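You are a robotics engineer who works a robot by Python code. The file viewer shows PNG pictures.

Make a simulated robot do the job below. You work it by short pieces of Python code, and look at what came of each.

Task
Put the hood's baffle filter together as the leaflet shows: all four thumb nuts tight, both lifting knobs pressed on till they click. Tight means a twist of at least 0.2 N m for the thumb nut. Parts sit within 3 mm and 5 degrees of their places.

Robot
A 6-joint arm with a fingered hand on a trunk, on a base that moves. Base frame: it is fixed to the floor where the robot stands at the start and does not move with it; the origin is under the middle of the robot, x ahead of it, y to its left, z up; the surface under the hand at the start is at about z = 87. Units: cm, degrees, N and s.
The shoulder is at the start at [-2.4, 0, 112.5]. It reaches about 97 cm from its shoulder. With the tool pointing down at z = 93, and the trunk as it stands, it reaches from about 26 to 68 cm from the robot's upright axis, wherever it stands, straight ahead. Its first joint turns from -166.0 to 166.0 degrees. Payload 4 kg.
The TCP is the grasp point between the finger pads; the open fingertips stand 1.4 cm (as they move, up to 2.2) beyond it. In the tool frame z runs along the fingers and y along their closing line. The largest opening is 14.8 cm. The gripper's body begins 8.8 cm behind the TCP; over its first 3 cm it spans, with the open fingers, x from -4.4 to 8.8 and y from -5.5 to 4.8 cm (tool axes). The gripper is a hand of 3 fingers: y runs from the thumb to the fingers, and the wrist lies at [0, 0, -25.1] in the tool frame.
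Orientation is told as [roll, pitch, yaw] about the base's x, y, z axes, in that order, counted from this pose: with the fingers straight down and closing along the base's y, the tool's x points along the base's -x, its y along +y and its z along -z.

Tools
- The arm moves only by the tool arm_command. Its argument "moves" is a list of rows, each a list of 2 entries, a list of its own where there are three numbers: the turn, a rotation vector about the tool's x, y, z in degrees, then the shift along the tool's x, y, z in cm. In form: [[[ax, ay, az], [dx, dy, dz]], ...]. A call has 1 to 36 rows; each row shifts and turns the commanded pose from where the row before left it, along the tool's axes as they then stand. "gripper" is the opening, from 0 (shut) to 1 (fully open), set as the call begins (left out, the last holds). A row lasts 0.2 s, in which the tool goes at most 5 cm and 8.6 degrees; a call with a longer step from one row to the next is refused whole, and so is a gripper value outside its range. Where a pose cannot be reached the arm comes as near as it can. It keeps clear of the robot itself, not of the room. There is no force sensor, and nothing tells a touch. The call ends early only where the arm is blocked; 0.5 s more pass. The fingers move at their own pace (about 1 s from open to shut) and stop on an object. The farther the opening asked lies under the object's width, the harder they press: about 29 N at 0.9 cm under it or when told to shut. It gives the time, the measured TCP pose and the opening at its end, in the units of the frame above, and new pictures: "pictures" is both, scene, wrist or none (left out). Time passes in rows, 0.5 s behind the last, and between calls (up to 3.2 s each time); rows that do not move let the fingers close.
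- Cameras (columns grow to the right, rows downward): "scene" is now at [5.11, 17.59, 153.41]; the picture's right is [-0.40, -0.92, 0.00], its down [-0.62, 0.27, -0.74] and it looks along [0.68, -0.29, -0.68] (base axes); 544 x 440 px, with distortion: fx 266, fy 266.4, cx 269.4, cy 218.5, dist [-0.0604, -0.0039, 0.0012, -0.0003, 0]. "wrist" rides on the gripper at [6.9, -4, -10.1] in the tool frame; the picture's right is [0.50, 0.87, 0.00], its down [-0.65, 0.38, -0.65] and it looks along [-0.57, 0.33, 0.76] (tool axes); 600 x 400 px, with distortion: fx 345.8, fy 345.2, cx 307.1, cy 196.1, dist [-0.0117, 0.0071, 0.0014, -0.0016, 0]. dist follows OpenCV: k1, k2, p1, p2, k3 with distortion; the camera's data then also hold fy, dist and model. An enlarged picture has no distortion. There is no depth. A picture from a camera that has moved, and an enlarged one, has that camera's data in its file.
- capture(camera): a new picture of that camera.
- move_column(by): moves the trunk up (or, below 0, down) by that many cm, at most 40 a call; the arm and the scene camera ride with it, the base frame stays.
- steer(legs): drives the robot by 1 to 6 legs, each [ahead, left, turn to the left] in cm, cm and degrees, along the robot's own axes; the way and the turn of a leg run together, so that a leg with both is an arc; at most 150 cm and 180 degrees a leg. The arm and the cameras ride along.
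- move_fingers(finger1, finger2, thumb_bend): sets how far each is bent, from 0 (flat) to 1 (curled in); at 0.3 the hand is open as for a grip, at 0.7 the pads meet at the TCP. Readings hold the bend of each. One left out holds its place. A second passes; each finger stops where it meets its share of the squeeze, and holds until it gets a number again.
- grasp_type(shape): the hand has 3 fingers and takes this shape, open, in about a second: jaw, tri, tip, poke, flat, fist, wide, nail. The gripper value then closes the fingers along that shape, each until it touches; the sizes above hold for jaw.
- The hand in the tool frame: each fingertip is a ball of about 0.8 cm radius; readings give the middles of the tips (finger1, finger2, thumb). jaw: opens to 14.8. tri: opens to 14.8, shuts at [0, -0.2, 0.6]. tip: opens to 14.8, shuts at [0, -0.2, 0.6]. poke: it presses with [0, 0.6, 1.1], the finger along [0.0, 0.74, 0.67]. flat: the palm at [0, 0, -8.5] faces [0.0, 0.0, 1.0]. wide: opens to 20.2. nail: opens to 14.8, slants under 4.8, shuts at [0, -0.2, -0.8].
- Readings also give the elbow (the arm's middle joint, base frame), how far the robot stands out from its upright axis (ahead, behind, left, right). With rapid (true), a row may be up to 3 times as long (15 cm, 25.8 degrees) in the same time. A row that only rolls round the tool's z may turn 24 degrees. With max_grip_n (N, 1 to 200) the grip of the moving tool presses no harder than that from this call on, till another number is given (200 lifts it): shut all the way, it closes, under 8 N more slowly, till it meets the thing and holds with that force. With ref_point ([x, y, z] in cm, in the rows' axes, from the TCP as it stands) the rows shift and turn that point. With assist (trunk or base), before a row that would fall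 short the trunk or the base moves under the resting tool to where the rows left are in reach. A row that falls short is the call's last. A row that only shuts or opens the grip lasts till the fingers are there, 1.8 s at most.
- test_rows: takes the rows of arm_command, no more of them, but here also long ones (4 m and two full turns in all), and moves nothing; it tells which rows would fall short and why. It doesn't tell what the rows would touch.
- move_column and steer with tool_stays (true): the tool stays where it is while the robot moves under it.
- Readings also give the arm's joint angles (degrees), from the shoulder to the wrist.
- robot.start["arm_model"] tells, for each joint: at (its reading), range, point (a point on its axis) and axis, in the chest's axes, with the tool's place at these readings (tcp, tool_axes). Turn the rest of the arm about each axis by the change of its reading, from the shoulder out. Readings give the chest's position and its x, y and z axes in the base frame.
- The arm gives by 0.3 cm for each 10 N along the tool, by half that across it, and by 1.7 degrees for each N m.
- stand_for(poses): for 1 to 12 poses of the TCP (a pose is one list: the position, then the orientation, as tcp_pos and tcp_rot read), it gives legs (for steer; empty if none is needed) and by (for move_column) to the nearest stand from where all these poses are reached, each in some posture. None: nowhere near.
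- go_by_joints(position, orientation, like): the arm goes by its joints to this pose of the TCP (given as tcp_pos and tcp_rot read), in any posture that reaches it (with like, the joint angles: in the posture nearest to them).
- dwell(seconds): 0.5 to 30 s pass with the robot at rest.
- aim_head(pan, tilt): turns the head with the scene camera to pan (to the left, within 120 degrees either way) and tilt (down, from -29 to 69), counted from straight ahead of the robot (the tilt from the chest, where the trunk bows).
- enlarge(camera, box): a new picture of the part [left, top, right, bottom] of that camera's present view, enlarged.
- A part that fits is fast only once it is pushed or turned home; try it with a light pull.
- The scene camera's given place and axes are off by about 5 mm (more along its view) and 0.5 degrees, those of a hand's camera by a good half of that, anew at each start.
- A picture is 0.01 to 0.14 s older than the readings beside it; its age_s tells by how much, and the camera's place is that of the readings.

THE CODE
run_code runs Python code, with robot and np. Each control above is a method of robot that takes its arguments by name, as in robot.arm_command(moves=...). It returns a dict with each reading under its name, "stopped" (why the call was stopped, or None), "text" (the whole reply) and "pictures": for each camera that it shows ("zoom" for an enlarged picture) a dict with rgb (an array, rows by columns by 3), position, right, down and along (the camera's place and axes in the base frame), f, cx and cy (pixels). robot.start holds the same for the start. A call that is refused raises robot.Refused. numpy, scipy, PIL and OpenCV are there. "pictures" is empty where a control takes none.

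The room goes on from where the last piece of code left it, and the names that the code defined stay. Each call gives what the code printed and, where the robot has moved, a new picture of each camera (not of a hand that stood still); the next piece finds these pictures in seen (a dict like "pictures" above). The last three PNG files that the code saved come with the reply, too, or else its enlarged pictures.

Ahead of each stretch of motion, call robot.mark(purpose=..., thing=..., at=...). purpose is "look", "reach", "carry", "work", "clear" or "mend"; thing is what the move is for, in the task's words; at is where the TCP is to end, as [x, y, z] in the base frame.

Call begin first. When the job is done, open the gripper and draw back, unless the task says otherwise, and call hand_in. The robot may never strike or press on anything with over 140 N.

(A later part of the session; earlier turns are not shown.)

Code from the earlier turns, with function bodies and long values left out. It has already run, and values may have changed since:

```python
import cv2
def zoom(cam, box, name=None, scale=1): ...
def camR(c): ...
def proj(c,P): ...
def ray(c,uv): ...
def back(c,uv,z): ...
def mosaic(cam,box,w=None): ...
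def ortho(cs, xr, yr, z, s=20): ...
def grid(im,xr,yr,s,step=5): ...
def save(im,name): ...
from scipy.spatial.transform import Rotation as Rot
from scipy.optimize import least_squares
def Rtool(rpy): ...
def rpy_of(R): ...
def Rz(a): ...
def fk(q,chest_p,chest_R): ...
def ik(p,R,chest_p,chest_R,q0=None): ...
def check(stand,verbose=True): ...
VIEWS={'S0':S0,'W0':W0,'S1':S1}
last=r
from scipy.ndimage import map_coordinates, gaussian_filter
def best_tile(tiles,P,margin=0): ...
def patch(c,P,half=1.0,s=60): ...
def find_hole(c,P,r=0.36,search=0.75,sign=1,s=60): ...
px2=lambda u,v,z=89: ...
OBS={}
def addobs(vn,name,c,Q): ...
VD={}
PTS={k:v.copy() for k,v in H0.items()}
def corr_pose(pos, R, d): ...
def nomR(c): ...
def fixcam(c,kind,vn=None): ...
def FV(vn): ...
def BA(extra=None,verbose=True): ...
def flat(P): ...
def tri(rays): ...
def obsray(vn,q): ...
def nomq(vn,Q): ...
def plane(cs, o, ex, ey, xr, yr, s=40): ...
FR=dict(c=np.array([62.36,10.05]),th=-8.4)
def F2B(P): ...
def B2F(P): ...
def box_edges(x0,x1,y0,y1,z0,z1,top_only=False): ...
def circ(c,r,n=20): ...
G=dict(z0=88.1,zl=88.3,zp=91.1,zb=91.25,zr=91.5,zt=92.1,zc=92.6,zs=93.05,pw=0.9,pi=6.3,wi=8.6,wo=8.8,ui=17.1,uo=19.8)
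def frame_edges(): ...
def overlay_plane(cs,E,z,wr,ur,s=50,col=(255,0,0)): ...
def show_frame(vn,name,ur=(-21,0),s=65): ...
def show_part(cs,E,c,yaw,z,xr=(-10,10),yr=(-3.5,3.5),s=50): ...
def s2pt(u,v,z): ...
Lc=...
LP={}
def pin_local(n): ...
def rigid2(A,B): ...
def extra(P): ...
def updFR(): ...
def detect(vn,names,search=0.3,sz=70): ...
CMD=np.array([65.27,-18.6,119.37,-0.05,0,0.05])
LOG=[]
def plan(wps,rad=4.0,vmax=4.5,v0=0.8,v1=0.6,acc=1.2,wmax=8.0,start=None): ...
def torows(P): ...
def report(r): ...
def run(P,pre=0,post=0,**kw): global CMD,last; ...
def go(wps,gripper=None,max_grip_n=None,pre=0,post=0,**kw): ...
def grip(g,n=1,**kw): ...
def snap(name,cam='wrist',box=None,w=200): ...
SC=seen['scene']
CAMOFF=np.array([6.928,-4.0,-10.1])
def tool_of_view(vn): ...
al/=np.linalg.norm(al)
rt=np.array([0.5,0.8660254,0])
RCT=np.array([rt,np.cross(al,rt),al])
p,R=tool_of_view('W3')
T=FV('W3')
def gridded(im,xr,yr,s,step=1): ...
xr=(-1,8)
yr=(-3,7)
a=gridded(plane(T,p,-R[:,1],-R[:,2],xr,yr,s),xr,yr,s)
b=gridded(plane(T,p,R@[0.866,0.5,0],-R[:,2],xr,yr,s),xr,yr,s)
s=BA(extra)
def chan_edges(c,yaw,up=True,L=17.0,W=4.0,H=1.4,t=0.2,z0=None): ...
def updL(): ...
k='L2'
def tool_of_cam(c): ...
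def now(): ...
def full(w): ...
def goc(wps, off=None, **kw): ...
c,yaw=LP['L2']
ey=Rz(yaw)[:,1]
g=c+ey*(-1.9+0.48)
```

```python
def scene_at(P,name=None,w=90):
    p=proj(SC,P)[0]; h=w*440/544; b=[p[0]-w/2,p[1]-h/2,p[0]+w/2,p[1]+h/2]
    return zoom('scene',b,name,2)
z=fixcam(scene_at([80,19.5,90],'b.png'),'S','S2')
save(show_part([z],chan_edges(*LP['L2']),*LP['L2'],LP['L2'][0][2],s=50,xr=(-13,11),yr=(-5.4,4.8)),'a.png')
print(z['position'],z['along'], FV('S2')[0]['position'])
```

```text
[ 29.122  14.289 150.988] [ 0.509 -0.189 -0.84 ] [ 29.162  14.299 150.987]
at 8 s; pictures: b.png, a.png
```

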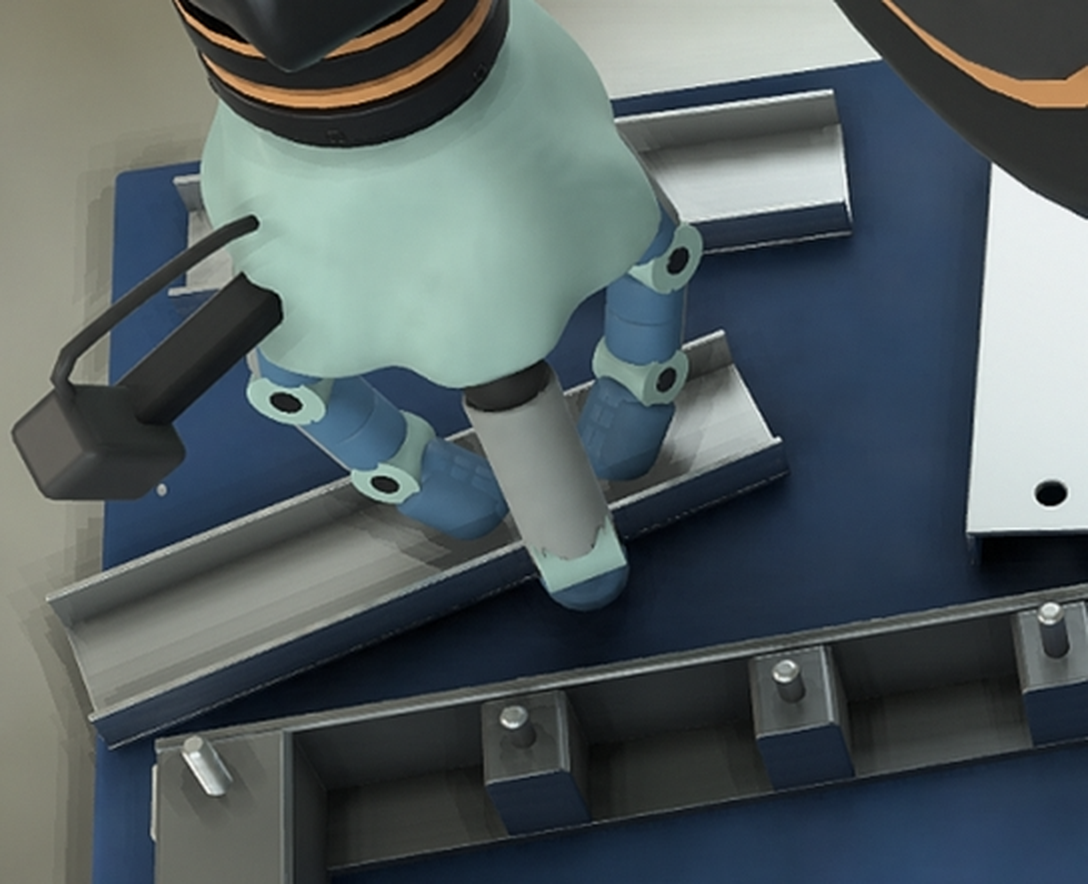

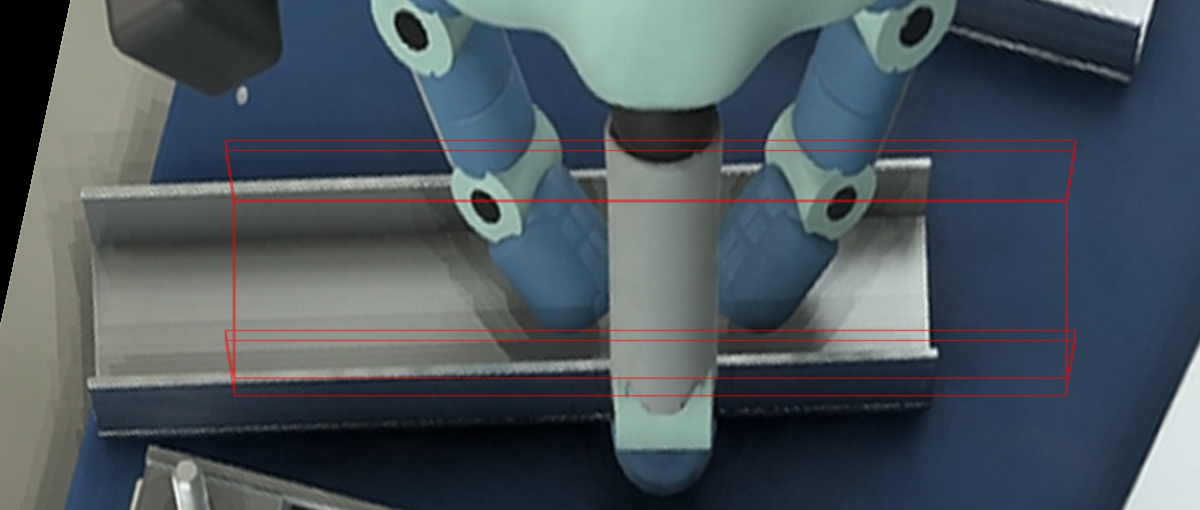

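```python
st=LOG[-2][0]; off=st-np.array([78.71,19.538,94.54,-0.249,0.352,-83.845])
P=plan([full([*g[:2],92.5,yaw])+off,full([*g,yaw])+off],vmax=1.5,v1=0.4,rad=1,start=st); print(P); print(np.array(torows(P)))
print(LOG[-2][1]['text']);print(LOG[-1][1]['text'])
a=zoom('wrist',[200,95,300,195]); b=[c for c in VIEWS['W3']]
p,R=tool_of_view('W3'); p4,R4=tool_of_view('W4')
xr=(-3,3);yr=(-3,3)
ims=[]
for vn in('W3','W4'):
    p,R=tool_of_view(vn); ims.append(gridded(plane(FV(vn),p+R[:,2]*0.6,R[:,1],R[:,0],xr,yr,100),xr,yr,100))
save(np.hstack(ims),'a.png')
```

```text
[[ 78.86   19.19   94.5     0.      0.    -84.   ]
 [ 78.968  19.124  93.39    0.135  -0.191 -84.025]
 [ 79.049  19.074  92.073   0.238  -0.336 -84.043]
 [ 79.058  19.069  90.753   0.249  -0.352 -84.045]
 [ 79.058  19.069  89.934   0.249  -0.352 -84.045]]
[[[-0.135 -0.191  0.024]
  [-0.077  0.1    1.11 ]]

 [[-0.102 -0.145  0.018]
  [-0.054  0.073  1.318]]

 [[-0.011 -0.016  0.002]
  [ 0.001  0.003  1.32 ]]

 [[ 0.     0.     0.   ]
  [ 0.005 -0.004  0.818]]]
t: 6.8
tcp_pos: [78.85, 19.43, 94.49]
tcp_rot: [-0.1, 0.2, -83.9]
grip_width: 2.25
shape: jaw
bend: [0.64, 0.64, 0.64]
fingertips: [[1.55, 0.81, 0.68], [-1.59, 0.83, 0.59], [0.0, -1.9, 0.56]]
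joint angles: [-22.9, 40.0, 0.0, 75.9, -3.3, 57.1, 18.5]
elbow: [50.67, 6.3, 135.25]
joints allow a turn about the tool's z of: [150.0, -190.0]
trunk travel left (down, up): [-27.5, 4.2]
robot x, y, heading: [24.54, -3.86, 0.3]
stands out: [59.6, 27.8, 35.1, 26.0]
chest position: [19.47, -4.07, 112.93]
chest axes: [[0.9912, 0.0015, -0.1322], [-0.0015, 1.0, 0.0], [0.1322, 0.0002, 0.9912]]
head pan, tilt: [-20.0, 57.1]
t: 8.1
tcp_pos: [79.05, 19.08, 90.02]
tcp_rot: [0.1, -0.4, -83.9]
grip_width: 2.2
shape: jaw
bend: [0.64, 0.64, 0.64]
fingertips: [[1.55, 0.81, 0.68], [-1.59, 0.83, 0.59], [-0.04, -2.02, 0.61]]
joint angles: [-22.5, 43.9, 0.0, 76.9, -4.3, 52.3, 18.9]
elbow: [51.62, 6.89, 133.14]
joints allow a turn about the tool's z of: [150.0, -190.0]
trunk travel left (down, up): [-27.5, 4.2]
robot x, y, heading: [24.54, -3.86, 0.3]
stands out: [59.8, 27.8, 35.1, 26.0]
chest position: [19.46, -4.08, 112.93]
chest axes: [[0.9912, 0.0015, -0.1321], [-0.0015, 1.0, 0.0], [0.1321, 0.0001, 0.9912]]
head pan, tilt: [-20.0, 57.1]
at 8 s; pictures: a.png
```

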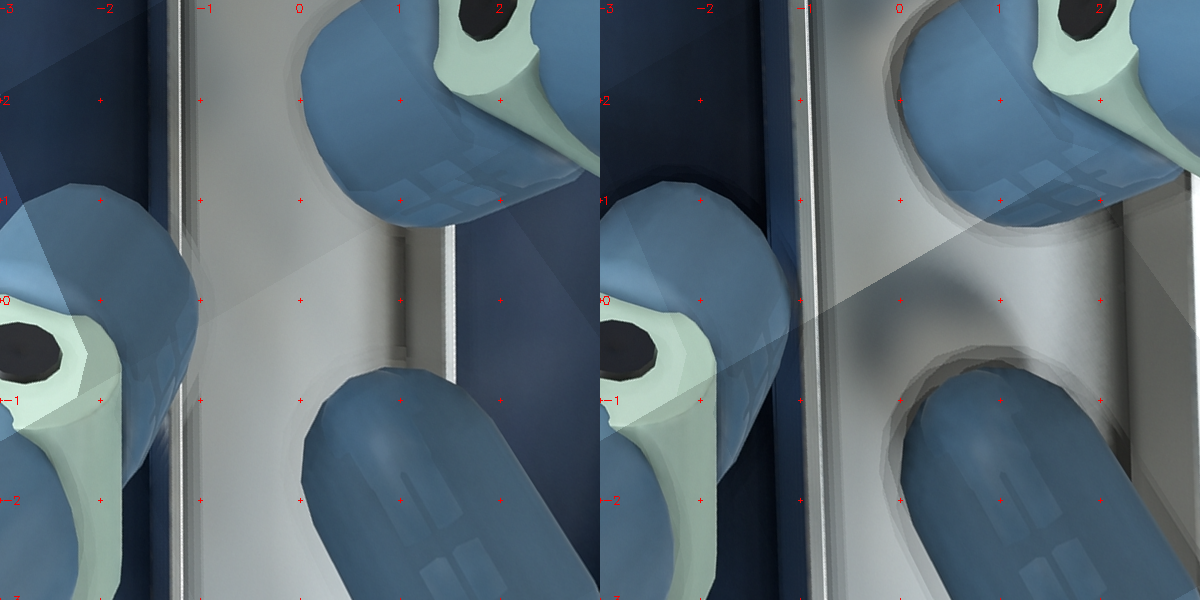

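```python
def wcam_tool():
    # calibrated wrist camera in the tool frame
    c=dict(robot.start['pictures']['wrist']); c.update(position=CAMOFF.copy(),right=RCT[0],down=RCT[1],along=RCT[2]); return fixcam(c,'W')
wc=wcam_tool(); e1=np.array([0.866,0.5,0]); n1=np.array([0.5,-0.866,0])
for nm,uv,off in(('DIP open',(548,73),.95),('PIP open',(573,162),1.05),('DIP .64',(386,131),.95),('PIP .64',(466,173),1.05)):
    d=ray(wc,uv)[0]; t=(off-wc['position']@n1)/(d@n1); P=wc['position']+d*t; print(nm,round(P@e1,2),round(P[2],2))
def finger_caps(tips):
    out=[]
    for tp in np.array(tips):
        r=np.hypot(*tp[:2]); e=np.r_[tp[:2]/r,0]; f=(r-1.85)/(8.2-1.85)
        dip=e*(3.45+f*(8.2-3.45))+[0,0,-0.85+f*(-1.55+0.85)]; pip=e*(4.85+f*(7.2-4.85))+[0,0,-4.0+f*(-4.8+4.0)]; mcp=e*3.7+[0,0,-9.3]
        out+=[(tp,dip,1.15),(dip,pip,1.2),(pip,mcp,1.35)]
    return out
def occluded(campos,P,caps):
    occ=np.zeros(len(P),bool); d=P-campos; L=np.linalg.norm(d,axis=1); d=d/L[:,None]
    for a,b,r in caps:
        for t in np.linspace(0,1,8):
            q=a+(b-a)*t-campos; s=np.clip(d@q,0,L); occ|=np.linalg.norm(d*s[:,None]-q,axis=1)<r
    return occ
def gray(c):
    if 'g' not in c: c['g']=gaussian_filter(c['rgb'].astype(np.float32)@np.array([.5,.4,.1],np.float32),0.8)
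    return c['g']
def poseRT(x): return Rot.from_euler('xyz',x[3:],degrees=True).as_matrix(),np.array(x[:3])
def fit_edges(viewsets,model,x0,sig,searches=(0.35,0.15,0.08),thr=4,step=0.25,verbose=True):
    # model: (A,B,dirvec,polarity) polarity +1: brighter toward dirvec, 0: any. viewsets: (tiles,caps in base frame)
    S=[]
    for k,(A,B,D,pol) in enumerate(model):
        A=np.array(A,float);B=np.array(B,float); n=max(3,int(np.linalg.norm(B-A)/step))
        for t in (np.arange(n)+.5)/n: S.append(np.r_[A+(B-A)*t,(B-A)/np.linalg.norm(B-A),D,pol,k])
    S=np.array(S); x=np.array(x0,float); x0=x.copy(); sig=np.array(sig,float)
    for se in searches:
        R,t=poseRT(x); P=S[:,:3]@R.T+t; Tn=S[:,3:6]@R.T; Dn=S[:,6:9]@R.T; M=[]
        for vi,(tiles,caps) in enumerate(viewsets):
            cp=tiles[0]['position']; vis=~occluded(cp,P,caps) if caps else np.ones(len(P),bool)
            UV=np.array([proj(c,P) for c in tiles]); mg=np.array([np.minimum(np.minimum(uv[:,0],c['rgb'].shape[1]-uv[:,0]),np.minimum(uv[:,1],c['rgb'].shape[0]-uv[:,1])) for uv,c in zip(UV,tiles)]); bt=mg.argmax(0)
            for i in np.where(vis&(mg.max(0)>8)&((P-cp)@tiles[0]['along']>1))[0]:
                c=tiles[bt[i]]; nrm=np.cross(P[i]-cp,Tn[i]); nrm/=np.linalg.norm(nrm)
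                if nrm@Dn[i]<0: nrm=-nrm
                o=np.linspace(-se,se,61); prof=0
                for dt in(-0.08,-0.04,0,0.04,0.08):
                    uv=proj(c,P[i]+Tn[i]*dt+o[:,None]*nrm); prof=prof+map_coordinates(gray(c),[uv[:,1],uv[:,0]],order=1,mode='nearest')/5
                px=np.linalg.norm(uv[-1]-uv[0])/60; gr=np.gradient(prof)/px; gr=gr*S[i,9] if S[i,9] else np.abs(gr)
                j=(gr*(1-0.4*(o/se)**2)).argmax()
                if gr[j]<thr or j<2 or j>58: continue
                lo=j;hi=j
                while lo>0 and gr[lo-1]>0.6*gr[j]: lo-=1
                while hi<60 and gr[hi+1]>0.6*gr[j]: hi+=1
                Q=P[i]+nrm*np.average(o[lo:hi+1],weights=gr[lo:hi+1]); n2=np.cross(Q-cp,Tn[i]); n2/=np.linalg.norm(n2)
                if n2@nrm<0:n2=-n2
                M.append(np.r_[i,n2,n2@cp,vi])
        M=np.array(M); ii=M[:,0].astype(int)
        def res(x):
            R,t=poseRT(x); e=(((S[ii,:3]@R.T+t)*M[:,1:4]).sum(1)-M[:,4])/max(0.015,se/6)
            return np.r_[np.sign(e)*np.sqrt(np.log1p(e*e))*0.5,(x-x0)/sig]
        s=least_squares(res,x); x=s.x
    R,t=poseRT(x); e=((S[ii,:3]@R.T+t)*M[:,1:4]).sum(1)-M[:,4]
    if verbose:
        print('fit',x.round(3),'sd',np.sqrt(np.diag(np.linalg.inv(s.jac.T@s.jac))).round(2))
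        print('  ',' '.join('%d/%d:%d,%.3f'%(v,k,m.sum(),np.median(e[m])) for v in range(len(viewsets)) for k in range(len(model)) for m in[(S[ii,10]==k)&(M[:,5]==v)] if m.any()))
    return x
def Lmodel():
    # origin: middle of the bottom; x along; camera on the -y, +x side
    return [((-8.4,2,1.4),(8.4,2,1.4),(0,-1,0),1),((-8.4,-2,1.4),(8.4,-2,1.4),(0,1,0),1),((-8.4,1.8,1.4),(8.4,1.8,1.4),(0,1,0),1),
            ((-8.5,-1.7,.2),(-8.5,1.7,.2),(1,0,0),1),((-8.5,-1.98,1.4),(-8.5,-1.82,1.4),(1,0,0),1),((-8.5,1.82,1.4),(-8.5,1.98,1.4),(1,0,0),1),((-8.5,1.8,.3),(-8.5,1.8,1.2),(1,0,0),1)]
def caps_base(vn,tips):
    p,R=tool_of_view(vn); return [(p+R@a,p+R@b,r) for a,b,r in finger_caps(tips)]
def edges_at(E0,x):
    R,t=poseRT(x); return np.asarray(E0)@R.T+t
EL=chan_edges([0,0],0,z0=0); EU=chan_edges([0,0],0,up=False,z0=0)
c,yaw=LP['L2']; R=Rz(yaw); c2=c+R@[-2.83,-0.66,0]
x=fit_edges([(FV('W4'),caps_base('W4',last['fingertips']))],Lmodel(),[c2[0],c2[1],G['z0'],0,0,yaw+2+180],[1,1,1,3,3,3])
save(show_part(FV('W4'),edges_at(EL,x),x[:2],x[5]+180,x[2]+1.4,s=65,yr=(-3.4,2.8)),'a.png')
```

```text
DIP open 7.82 -1.83
PIP open 6.69 -5.02
DIP .64 3.64 -1.1
PIP .64 4.97 -4.22
fit [79.374 22.229 88.262 -0.075 -0.057 98.162] sd [0.05 0.09 0.06 0.77 0.32 0.13]
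   0/0:40,-0.040 0/1:32,0.000 0/2:46,-0.004 0/3:7,0.000 0/5:3,0.001 0/6:3,-0.035
at 8 s; pictures: a.png
```

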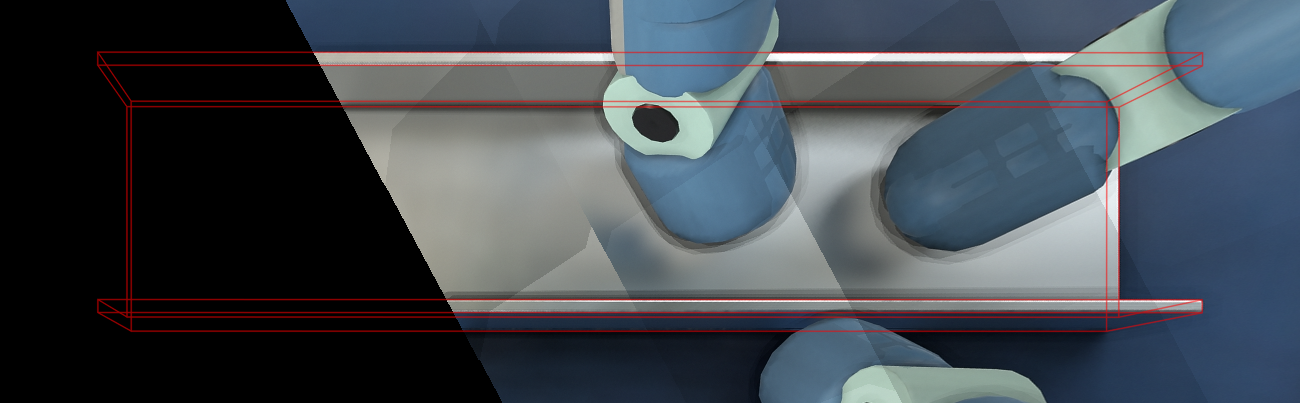

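```python
def Lmodel():
    # origin: middle of the bottom; yaw as the tool's; the wrist camera is on the -x,-y side
    return [((-8.4,1.98,1.39),(8.4,1.98,1.39),(0,-1,0),1),((-8.4,-2,1.37),(8.4,-2,1.37),(0,1,0),1),((-8.4,1.8,1.37),(8.4,1.8,1.37),(0,1,0),1),
            ((8.48,-1.7,.19),(8.48,1.7,.19),(-1,0,0),1),((8.48,-1.98,1.39),(8.48,-1.82,1.39),(-1,0,0),1),((8.48,1.82,1.39),(8.48,1.98,1.39),(-1,0,0),1)]
def finger_caps(tips):
    out=[]
    for tp in np.array(tips):
        r=np.hypot(*tp[:2]); e=np.r_[tp[:2]/r,0]; f=(r-1.85)/(8.2-1.85)
        dip=e*(3.6+f*(7.8-3.6))+[0,0,-1.0+f*(-1.8+1.0)]; pip=e*(4.95+f*(6.7-4.95))+[0,0,-4.15+f*(-5+4.15)]; mcp=e*3.7+[0,0,-9.3]
        out+=[(tp,dip,1.15),(dip,pip,1.25),(pip,mcp,1.35)]
    return out
x=fit_edges([(FV('W4'),caps_base('W4',last['fingertips']))],Lmodel(),[79.37,22.23,G['z0'],0,0,-81.84],[1,1,1,3,3,3])
yaw=x[5]; g=x[:3]+Rz(yaw)[:,1]*(-1.9+0.45); g[2]=89.97
n=now(); off=CMD-n; print(g,off)
robot.mark(purpose='mend',thing='first lower baffle',at=list(g))
off[3:5]=[0.15,0.0]
r=goc([[n[0]-0.15,n[1]+0.4,90.3,yaw-0.5],[*(g[:2]-[0,0.3]),90.3,yaw],[*g,yaw]],off=off,vmax=0.8,v0=0.4,v1=0.25,rad=0.4)
snap('W5',w=150)
x2=fit_edges([(FV('W5'),caps_base('W5',last['fingertips']))],Lmodel(),x,[1,1,1,3,3,3])
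```

```text
fit [ 79.41   22.134  88.271   0.204   0.585 -81.452] sd [0.05 0.09 0.06 0.8  0.32 0.15]
   0/0:33,-0.001 0/1:41,-0.001 0/2:32,-0.046 0/3:7,0.001 0/4:3,-0.002
[77.976 21.918 89.97 ] [ 0.143  0.039 -0.038  0.151  0.018 -0.216]
t 9.5 cmd [ 78.12  21.96  89.93   0.15   0.   -81.67] err [-0.06 -0.01 -0.02  0.25 -0.2   0.07] grip 2.21 bend [0.64, 0.64, 0.64] tips [[1.55, 0.81, 0.68], [-1.59, 0.83, 0.59], [-0.04, -2.02, 0.61]] q [-25.3, 44.3, 0.0, 76.4, -4.3, 52.2, 19.6] 
  true [ 78.07  21.96  90.06   0.37  -0.03 -81.7 ] miss [ 0.1   0.04  0.09  0.37 -0.03 -0.25] cmd-true [ 0.05  0.   -0.13 -0.22  0.03  0.03]
fit [ 79.518  22.055  88.333   0.041   0.433 -81.492] sd [0.04 0.09 0.05 0.49 0.27 0.13]
   0/0:34,-0.003 0/1:59,0.002 0/2:34,-0.045 0/3:10,0.000 0/4:3,-0.000
at 10 s; pictures: scene, wrist, 209_zoom.png, 210_zoom.png, 211_zoom.png
```

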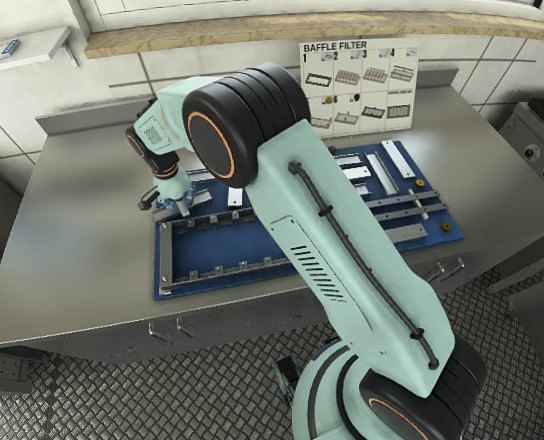

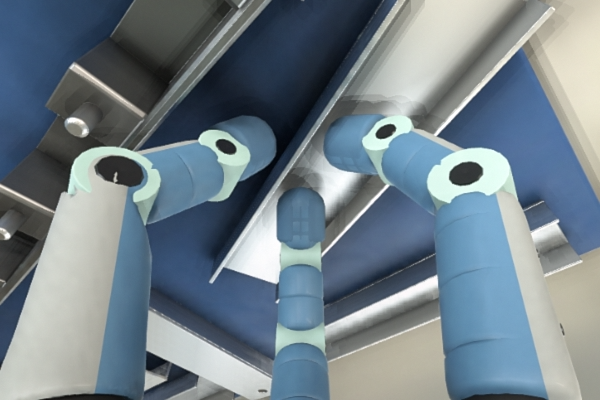

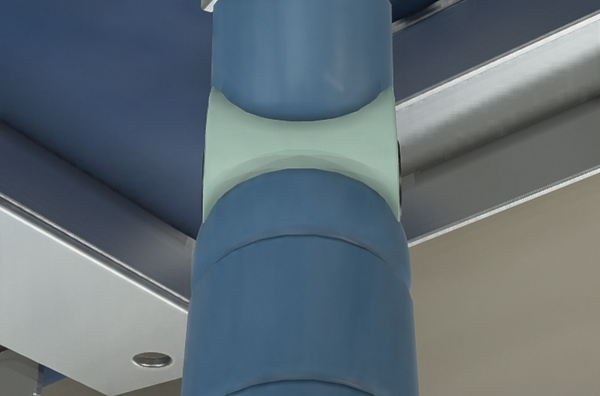

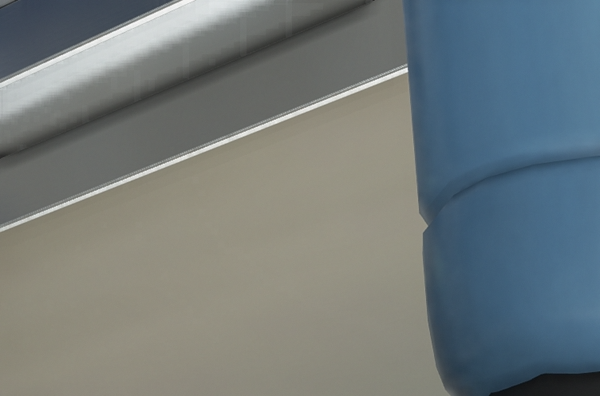

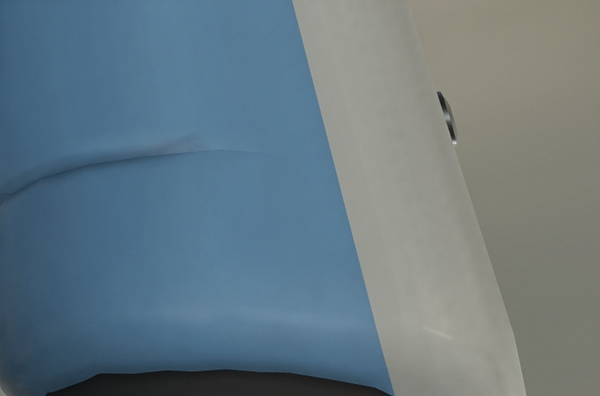

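```python
robot.mark(purpose='reach',thing='first lower baffle',at=[78.07,21.96,89.95])
P=np.array([CMD,CMD+[0,0,-0.1,-0.2,0,0.1]])
r=run(P,post=3,gripper=0,max_grip_n=7); print(now())
snap('W6',w=150)
x3=fit_edges([(FV('W6'),caps_base('W6',last['fingertips']))],Lmodel(),x2,[1,1,1,3,3,3])
save(show_part(FV('W6'),edges_at(EL,x3),x3[:2],x3[5],x3[2]+1.4,s=65,yr=(-3.4,2.8)),'a.png')
save(np.vstack([detect(v,['pf1','pf2','pf3','U2a'],search=0.4,sz=110) for v in('W4','W5','W6')]),'b.png')
zoom('wrist',[180,90,420,250],'c.png',2)
```

```text
t 10.9 cmd [ 78.12  21.96  89.83  -0.05   0.   -81.57] err [-0.07 -0.03  0.07  0.15  0.1  -0.13] grip 0.45 bend [0.7, 0.7, 0.68] tips [[0.6, 0.37, 0.62], [-0.69, 0.38, 0.42], [0.01, -1.1, 0.53]] q [-25.2, 44.5, 0.0, 76.0, -3.8, 52.7, 19.1] 
[ 78.047  21.958  89.786  -0.014   0.27  -81.717]
fit [ 79.57   21.997  88.156   0.114   0.495 -82.375] sd [0.04 0.1  0.05 0.49 0.28 0.13]
   0/0:31,-0.000 0/1:49,-0.001 0/2:30,-0.046 0/3:10,-0.000 0/4:3,-0.000
at 11 s; pictures: scene, wrist, a.png, b.png, c.png
```

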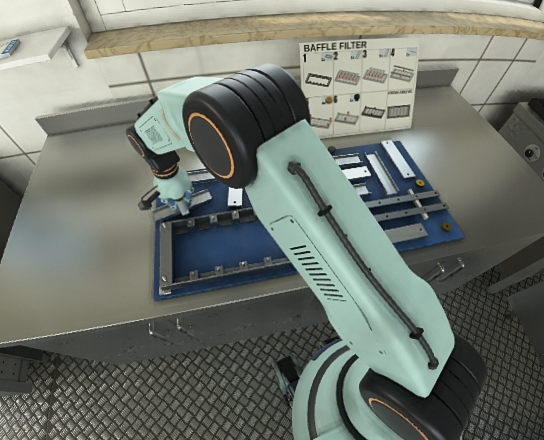

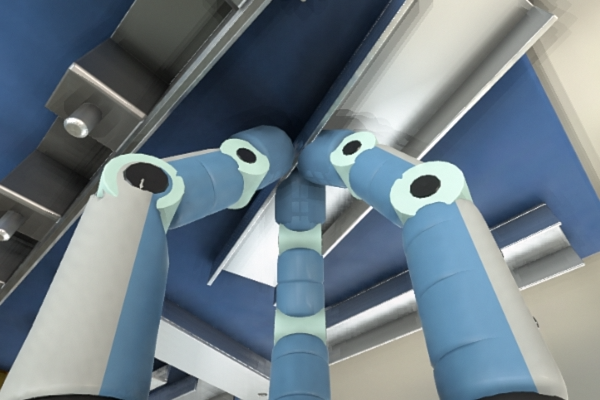

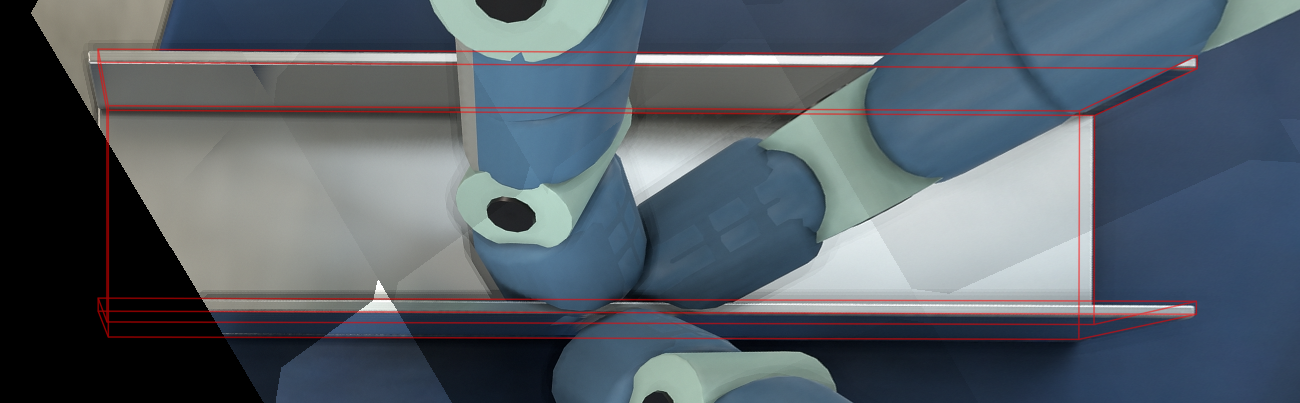

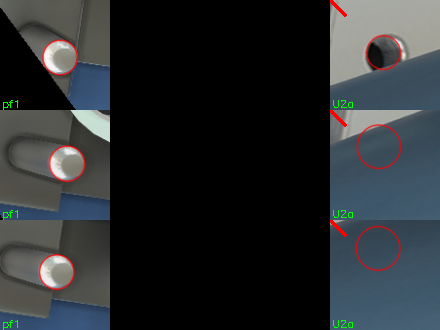

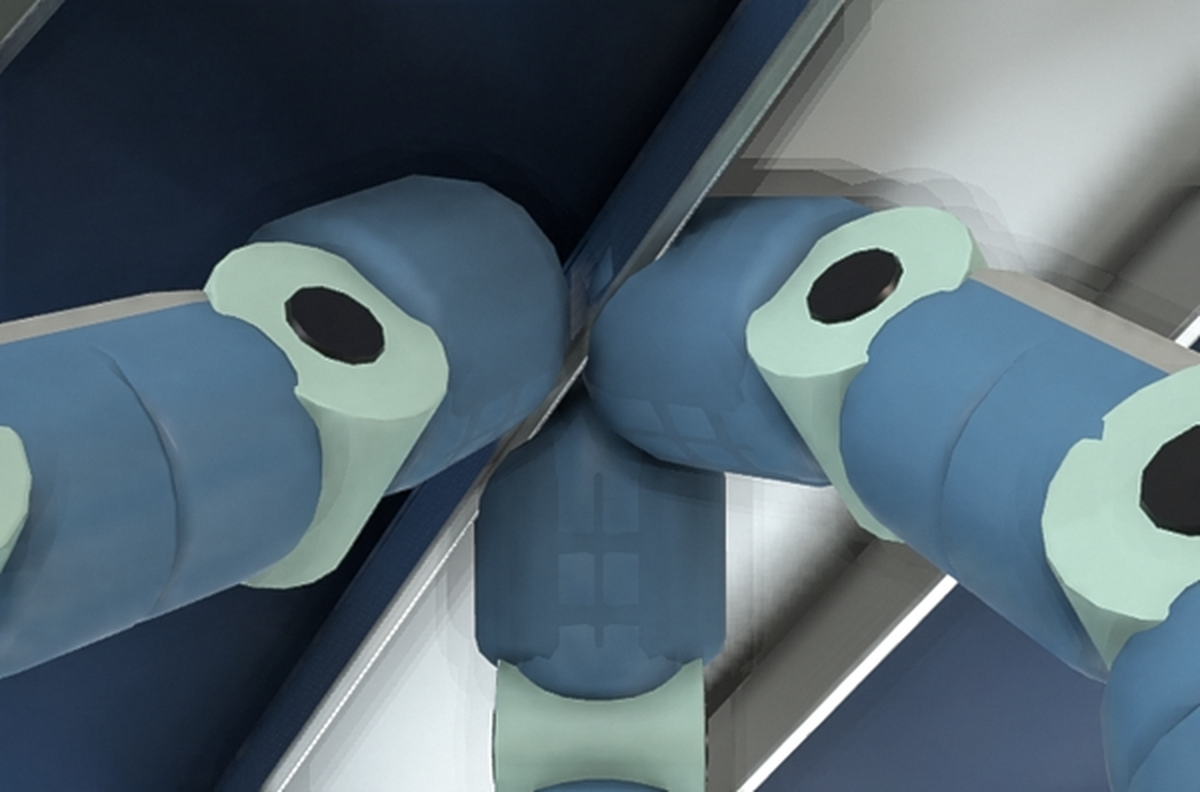

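```python
def Lmodel():
    return [((-8.4,1.98,1.39),(8.4,1.98,1.39),(0,-1,0),1),((-8.4,-2,1.37),(8.4,-2,1.37),(0,1,0),1),((-8.4,1.84,1.37),(8.4,1.84,1.37),(0,1,0),1),
            ((8.48,-1.7,.19),(8.48,1.7,.19),(-1,0,0),1),((8.48,-1.98,1.39),(8.48,-1.85,1.39),(-1,0,0),1),((8.48,1.85,1.39),(8.48,1.98,1.39),(-1,0,0),1),
            ((-8.48,1.87,1.39),(-8.48,1.97,1.39),(1,0,0),1),((-8.5,1.85,.3),(-8.5,1.85,1.2),(1,0,0),0),((-8.4,-2,.17),(8.4,-2,.17),(0,1,0),0)]
TIPS={'W3':LOG[0][1]['fingertips'],'W4':LOG[1][1]['fingertips'],'W5':LOG[2][1]['fingertips'],'W6':LOG[3][1]['fingertips']}
for vn,xx in(('W3',[*LP['L2'][0][:2],88.32,0,0,LP['L2'][1]]),('W4',x),('W5',x2),('W6',x3)):
    xx=np.array(xx);xx[3:5]=0
    for sg in (0.01,3):
        y=fit_edges([(FV(vn),caps_base(vn,TIPS[vn]))],Lmodel()[:-1],xx,[1,1,1,sg,sg,3])
y=fit_edges([(FV(vn),caps_base(vn,TIPS[vn]))],Lmodel()[:-1],xx,[1,1,1,.01,.01,3])
E=edges_at(chan_edges([0,0],0,z0=0,t=0.15),y)
save(np.vstack([show_part(FV('W6'),E,y[:2],y[5],y[2]+1.4,s=160,xr=xr,yr=(-2.8,2.4)) for xr in((-9,-1),(1,9))]),'a.png')
```

```text
fit [ 80.679  19.039  87.67   -0.     -0.    -83.654] sd [0.01 0.03 0.03 0.01 0.01 0.05]
   0/0:27,0.002 0/1:45,-0.000 0/2:27,0.048 0/3:9,-0.002 0/4:3,0.024
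fit [ 80.619  19.136  87.759  -0.899  -0.082 -83.685] sd [0.05 0.11 0.08 0.76 0.39 0.13]
   0/0:28,0.003 0/1:45,-0.000 0/2:27,0.047 0/3:9,-0.002 0/4:3,0.006
fit [ 79.391  22.231  88.278  -0.      0.    -81.657] sd [0.01 0.03 0.02 0.01 0.01 0.06]
   0/0:31,0.002 0/1:41,0.001 0/2:33,-0.001 0/3:7,0.001 0/4:3,-0.001
fit [ 79.404  22.151  88.28    0.172   0.536 -81.464] sd [0.05 0.09 0.06 0.79 0.32 0.15]
   0/0:32,-0.005 0/1:41,-0.001 0/2:31,-0.008 0/3:7,0.001 0/4:3,-0.002
fit [ 79.471  22.213  88.388  -0.     -0.    -81.64 ] sd [0.01 0.02 0.01 0.01 0.01 0.05]
   0/0:34,-0.009 0/1:59,-0.003 0/2:34,0.004 0/3:10,0.004 0/4:3,0.001 0/6:3,0.011 0/7:1,0.047
fit [ 79.452  22.219  88.405  -0.481   0.083 -81.625] sd [0.02 0.02 0.03 0.39 0.24 0.12]
   0/0:34,-0.006 0/1:59,0.000 0/2:33,-0.002 0/3:10,0.006 0/4:3,-0.012 0/6:3,0.001 0/7:1,0.036
fit [ 79.526  22.159  88.207  -0.     -0.    -82.553] sd [0.01 0.01 0.01 0.01 0.01 0.05]
   0/0:33,-0.002 0/1:49,-0.002 0/2:32,0.003 0/3:10,0.002 0/4:3,-0.001 0/6:3,-0.000 0/7:3,0.036
fit [ 79.511  22.158  88.223  -0.325   0.127 -82.512] sd [0.02 0.02 0.03 0.39 0.23 0.11]
   0/0:33,-0.002 0/1:49,-0.001 0/2:32,-0.002 0/3:10,0.003 0/4:3,-0.010 0/6:3,-0.004 0/7:3,0.032
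fit [ 79.526  22.159  88.207  -0.     -0.    -82.553] sd [0.01 0.01 0.01 0.01 0.01 0.05]
   0/0:33,-0.002 0/1:49,-0.002 0/2:32,0.003 0/3:10,0.002 0/4:3,-0.001 0/6:3,-0.000 0/7:3,0.036
at 11 s; pictures: a.png
```

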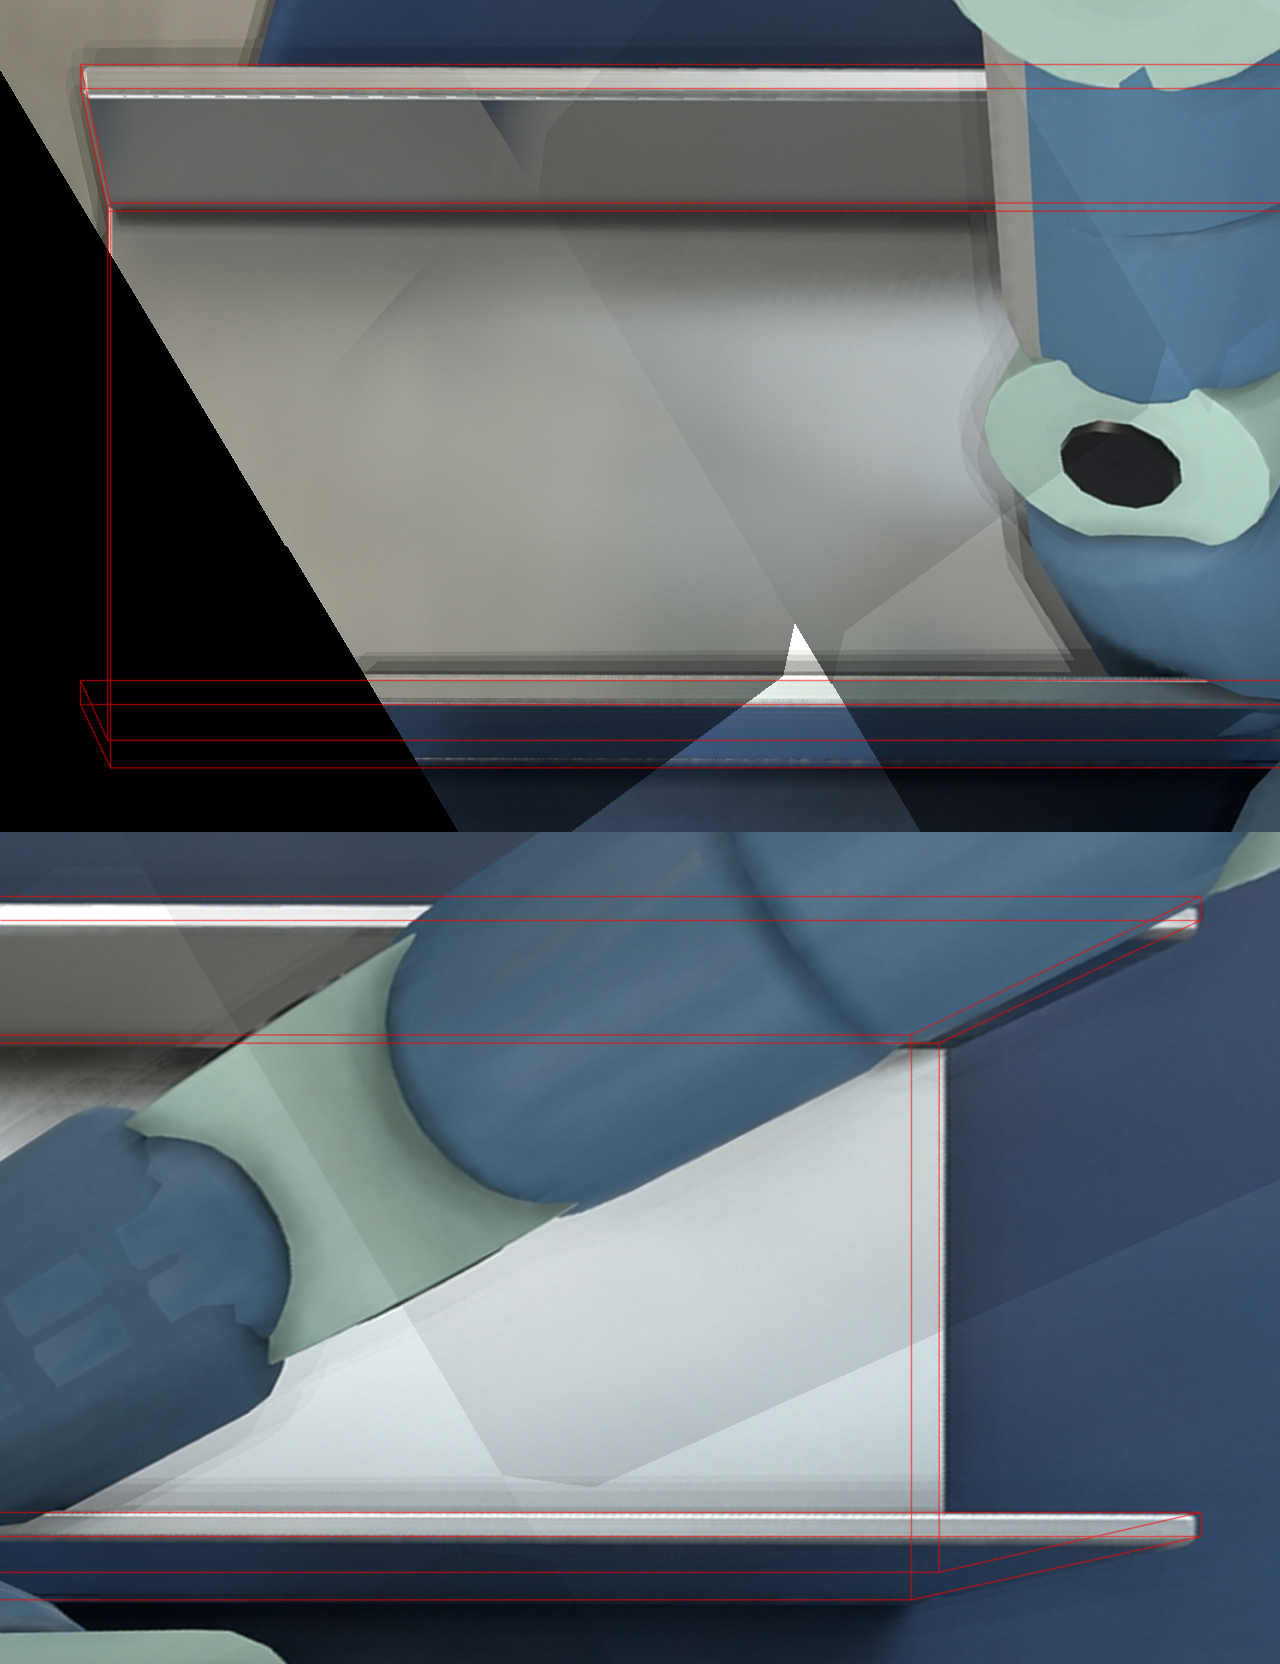

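```python
def Lmodel():
    return [((-8.4,1.95,1.4),(8.4,1.95,1.4),(0,-1,0),1),((-8.4,-2,1.36),(8.4,-2,1.36),(0,1,0),1),((-8.4,1.83,1.38),(8.4,1.83,1.38),(0,1,0),1),
            ((8.47,-1.7,.2),(8.47,1.7,.2),(-1,0,0),1),((8.46,-1.95,1.4),(8.46,-1.85,1.4),(-1,0,0),1),((8.46,1.85,1.4),(8.46,1.95,1.4),(-1,0,0),1),
            ((-8.48,1.87,1.38),(-8.48,1.95,1.38),(1,0,0),1),((-8.5,1.85,.3),(-8.5,1.85,1.2),(1,0,0),0)]
def T_of(x): R,t=poseRT(x); T=np.eye(4);T[:3,:3]=R;T[:3,3]=t; return T
def x_of(T,yawref=None):
    a=Rot.from_matrix(T[:3,:3]).as_euler('xyz',degrees=True)
    if yawref is not None: a[2]=yawref+(a[2]-yawref+180)%360-180
    return np.r_[T[:3,3],a]
# 'hand' pose = (tcp, roll, pitch, yaw) with the upright frame Rxyz (x=-tool x, y=tool y, z up)
def hand_of_view(vn):
    p,R=tool_of_view(vn); a=rpy_of(R); a[2]=CMD[5]+(a[2]-CMD[5]+180)%360-180; return np.r_[p,a]
def inhand(vn,model,rel0,sig=(.5,.5,.5,4,3,3),searches=(0.35,0.15,0.08),tips=None):
    H=T_of(hand_of_view(vn)); x0=x_of(H@T_of(rel0),CMD[5]+rel0[5])
    x=fit_edges([(FV(vn),caps_base(vn,tips or last['fingertips']))],model,x0,sig,searches)
    rel=x_of(np.linalg.inv(H)@T_of(x)); print('  in hand',rel.round(3)); return rel,x
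rel,y=inhand('W6',Lmodel(),x_of(np.linalg.inv(T_of(hand_of_view('W6')))@T_of(y)))
robot.mark(purpose='carry',thing='first lower baffle',at=list(F2B([0,13.5,90.2])))
r=go([CMD+[0,0,2.4,0,0,0]],pre=1,max_grip_n=22,vmax=0.9,v0=0.5)
snap('W7',w=150)
rel,y=inhand('W7',Lmodel(),rel)
save(show_part(FV('W7'),edges_at(EL,y),y[:2],y[5],y[2]+1.4,s=65,yr=(-3.4,2.8)),'a.png')
```

```text
fit [ 79.503  22.151  88.253  -0.383   0.384 -82.432] sd [0.02 0.02 0.03 0.37 0.23 0.11]
   0/0:32,0.001 0/1:49,-0.001 0/2:32,0.002 0/3:10,0.004 0/4:3,-0.011 0/6:3,-0.004 0/7:3,0.034
  in hand [ 0.025  1.469 -1.533 -0.365  0.114 -0.716]
t 12.1 cmd [ 78.12  21.96  92.23  -0.05   0.   -81.57] err [ 0.05  0.02 -0.09  0.15  0.1  -0.13] grip 0.49 bend [0.71, 0.71, 0.68] tips [[0.46, 0.33, 0.46], [-0.41, 0.32, 0.45], [-0.02, -1.03, 0.49]] q [-25.3, 42.5, 0.0, 75.6, -3.7, 55.0, 19.1] 
fit [ 79.417  22.178  90.737  -1.682   0.326 -82.113] sd [0.02 0.02 0.03 0.34 0.22 0.11]
   0/0:29,0.002 0/1:49,-0.001 0/2:29,0.005 0/3:12,0.003 0/4:3,-0.004 0/6:3,0.022 0/7:2,-0.008
  in hand [ 0.039  1.521 -1.487 -1.614  0.084 -0.392]
at 12 s; pictures: scene, wrist, a.png
```

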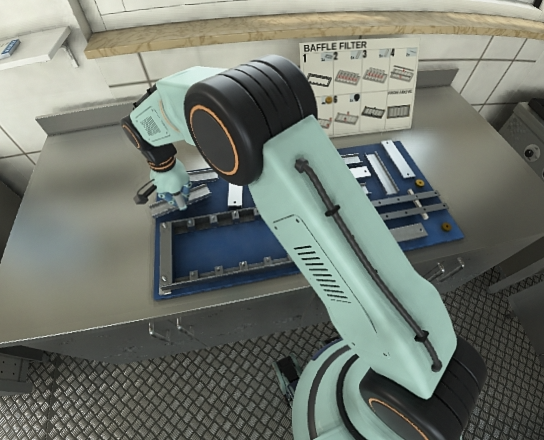

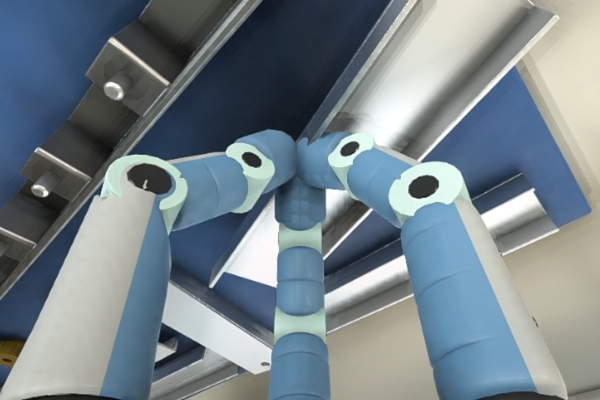

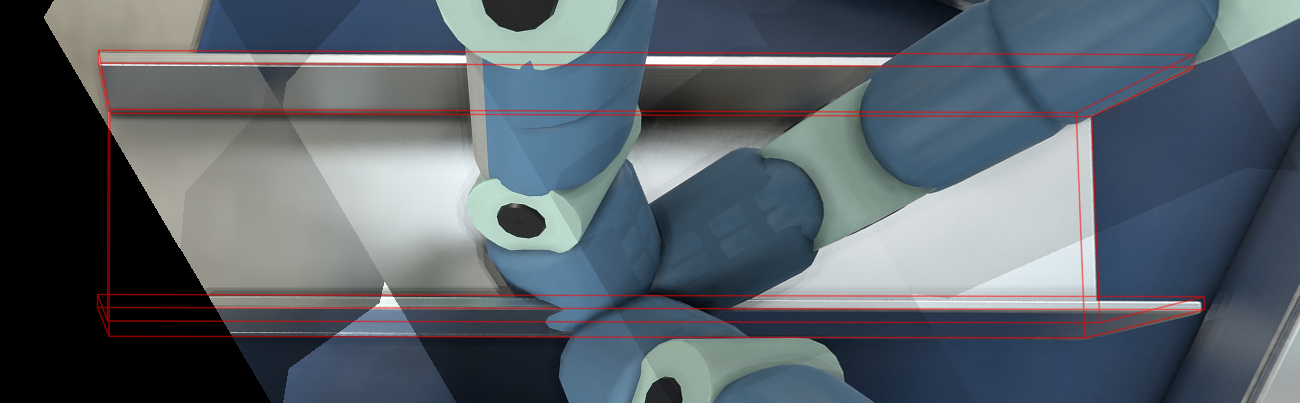

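```python
def hand_for(w,u,z,rel,flip=0):
    X=np.r_[F2B([w,u,z]),0,0,FR['th']+flip]
    return x_of(T_of(X)@np.linalg.inv(T_of(rel)),X[5]-rel[5])
h=hand_for(0,15,91.9,rel); print(h)
r=go([CMD+[0,0,4.2,0,0,0],h+[0,0,3.0,0,0,0],h],rad=[2.5,1.8],v1=0.5)
print(now())
snap('W8',w=150)
rel,y=inhand('W8',Lmodel(),rel)
print(B2F(y[:3]),y[5]-FR['th'])
def over_img(c,E,col=(255,0,0),k=2,base=None):
    im=cv2.resize(c['rgb'],None,fx=k,fy=k,interpolation=cv2.INTER_CUBIC) if base is None else base
    for a,b in np.asarray(E):
        P=a+(b-a)*np.linspace(0,1,8)[:,None]
        if ((P-c['position'])@c['along']).min()<1: continue
        uv=(proj(c,P)+0.5)*k-0.5
        if np.abs(uv).max()<5000: cv2.polylines(im,[(uv*16).astype(np.int32)],False,col,1,cv2.LINE_AA,4)
    return im
c=fixcam(zoom('wrist',[0,0,600,400]),'W')
save(over_img(c,edges_at(EL,y),(0,255,0),base=over_img(c,frame_edges())),'a.png')
scene_at(F2B([0,15,91]),'b.png',w=100)
```

```text
[64.198 23.569 93.343  1.613 -0.095 -8.156]
t 15.2 cmd [64.2  23.57 93.34  1.61 -0.09 -8.16] err [-0.18 -0.12 -0.1  -0.21  0.29 -0.14] grip 0.49 bend [0.71, 0.71, 0.68] tips [[0.46, 0.33, 0.46], [-0.41, 0.32, 0.45], [-0.02, -1.03, 0.49]] q [-33.4, 27.0, 0.0, 105.2, -4.4, 40.7, -45.2] 
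[63.93  23.649 93.234  1.502  0.284 -8.274]
fit [ 64.082  25.305  91.616  -1.239  -1.397 -10.3  ] sd [0.02 0.02 0.03 0.35 0.24 0.14]
   0/0:29,0.003 0/1:45,0.001 0/2:23,0.004 0/3:12,-0.004 0/4:3,0.006 0/5:3,0.015 0/6:3,-0.007 0/7:3,0.028
  in hand [-0.08   1.618 -1.662 -2.73  -1.734 -1.982]
[-0.403 15.137 91.616] -1.754922127219885
at 15 s; pictures: scene, wrist, a.png, b.png
```

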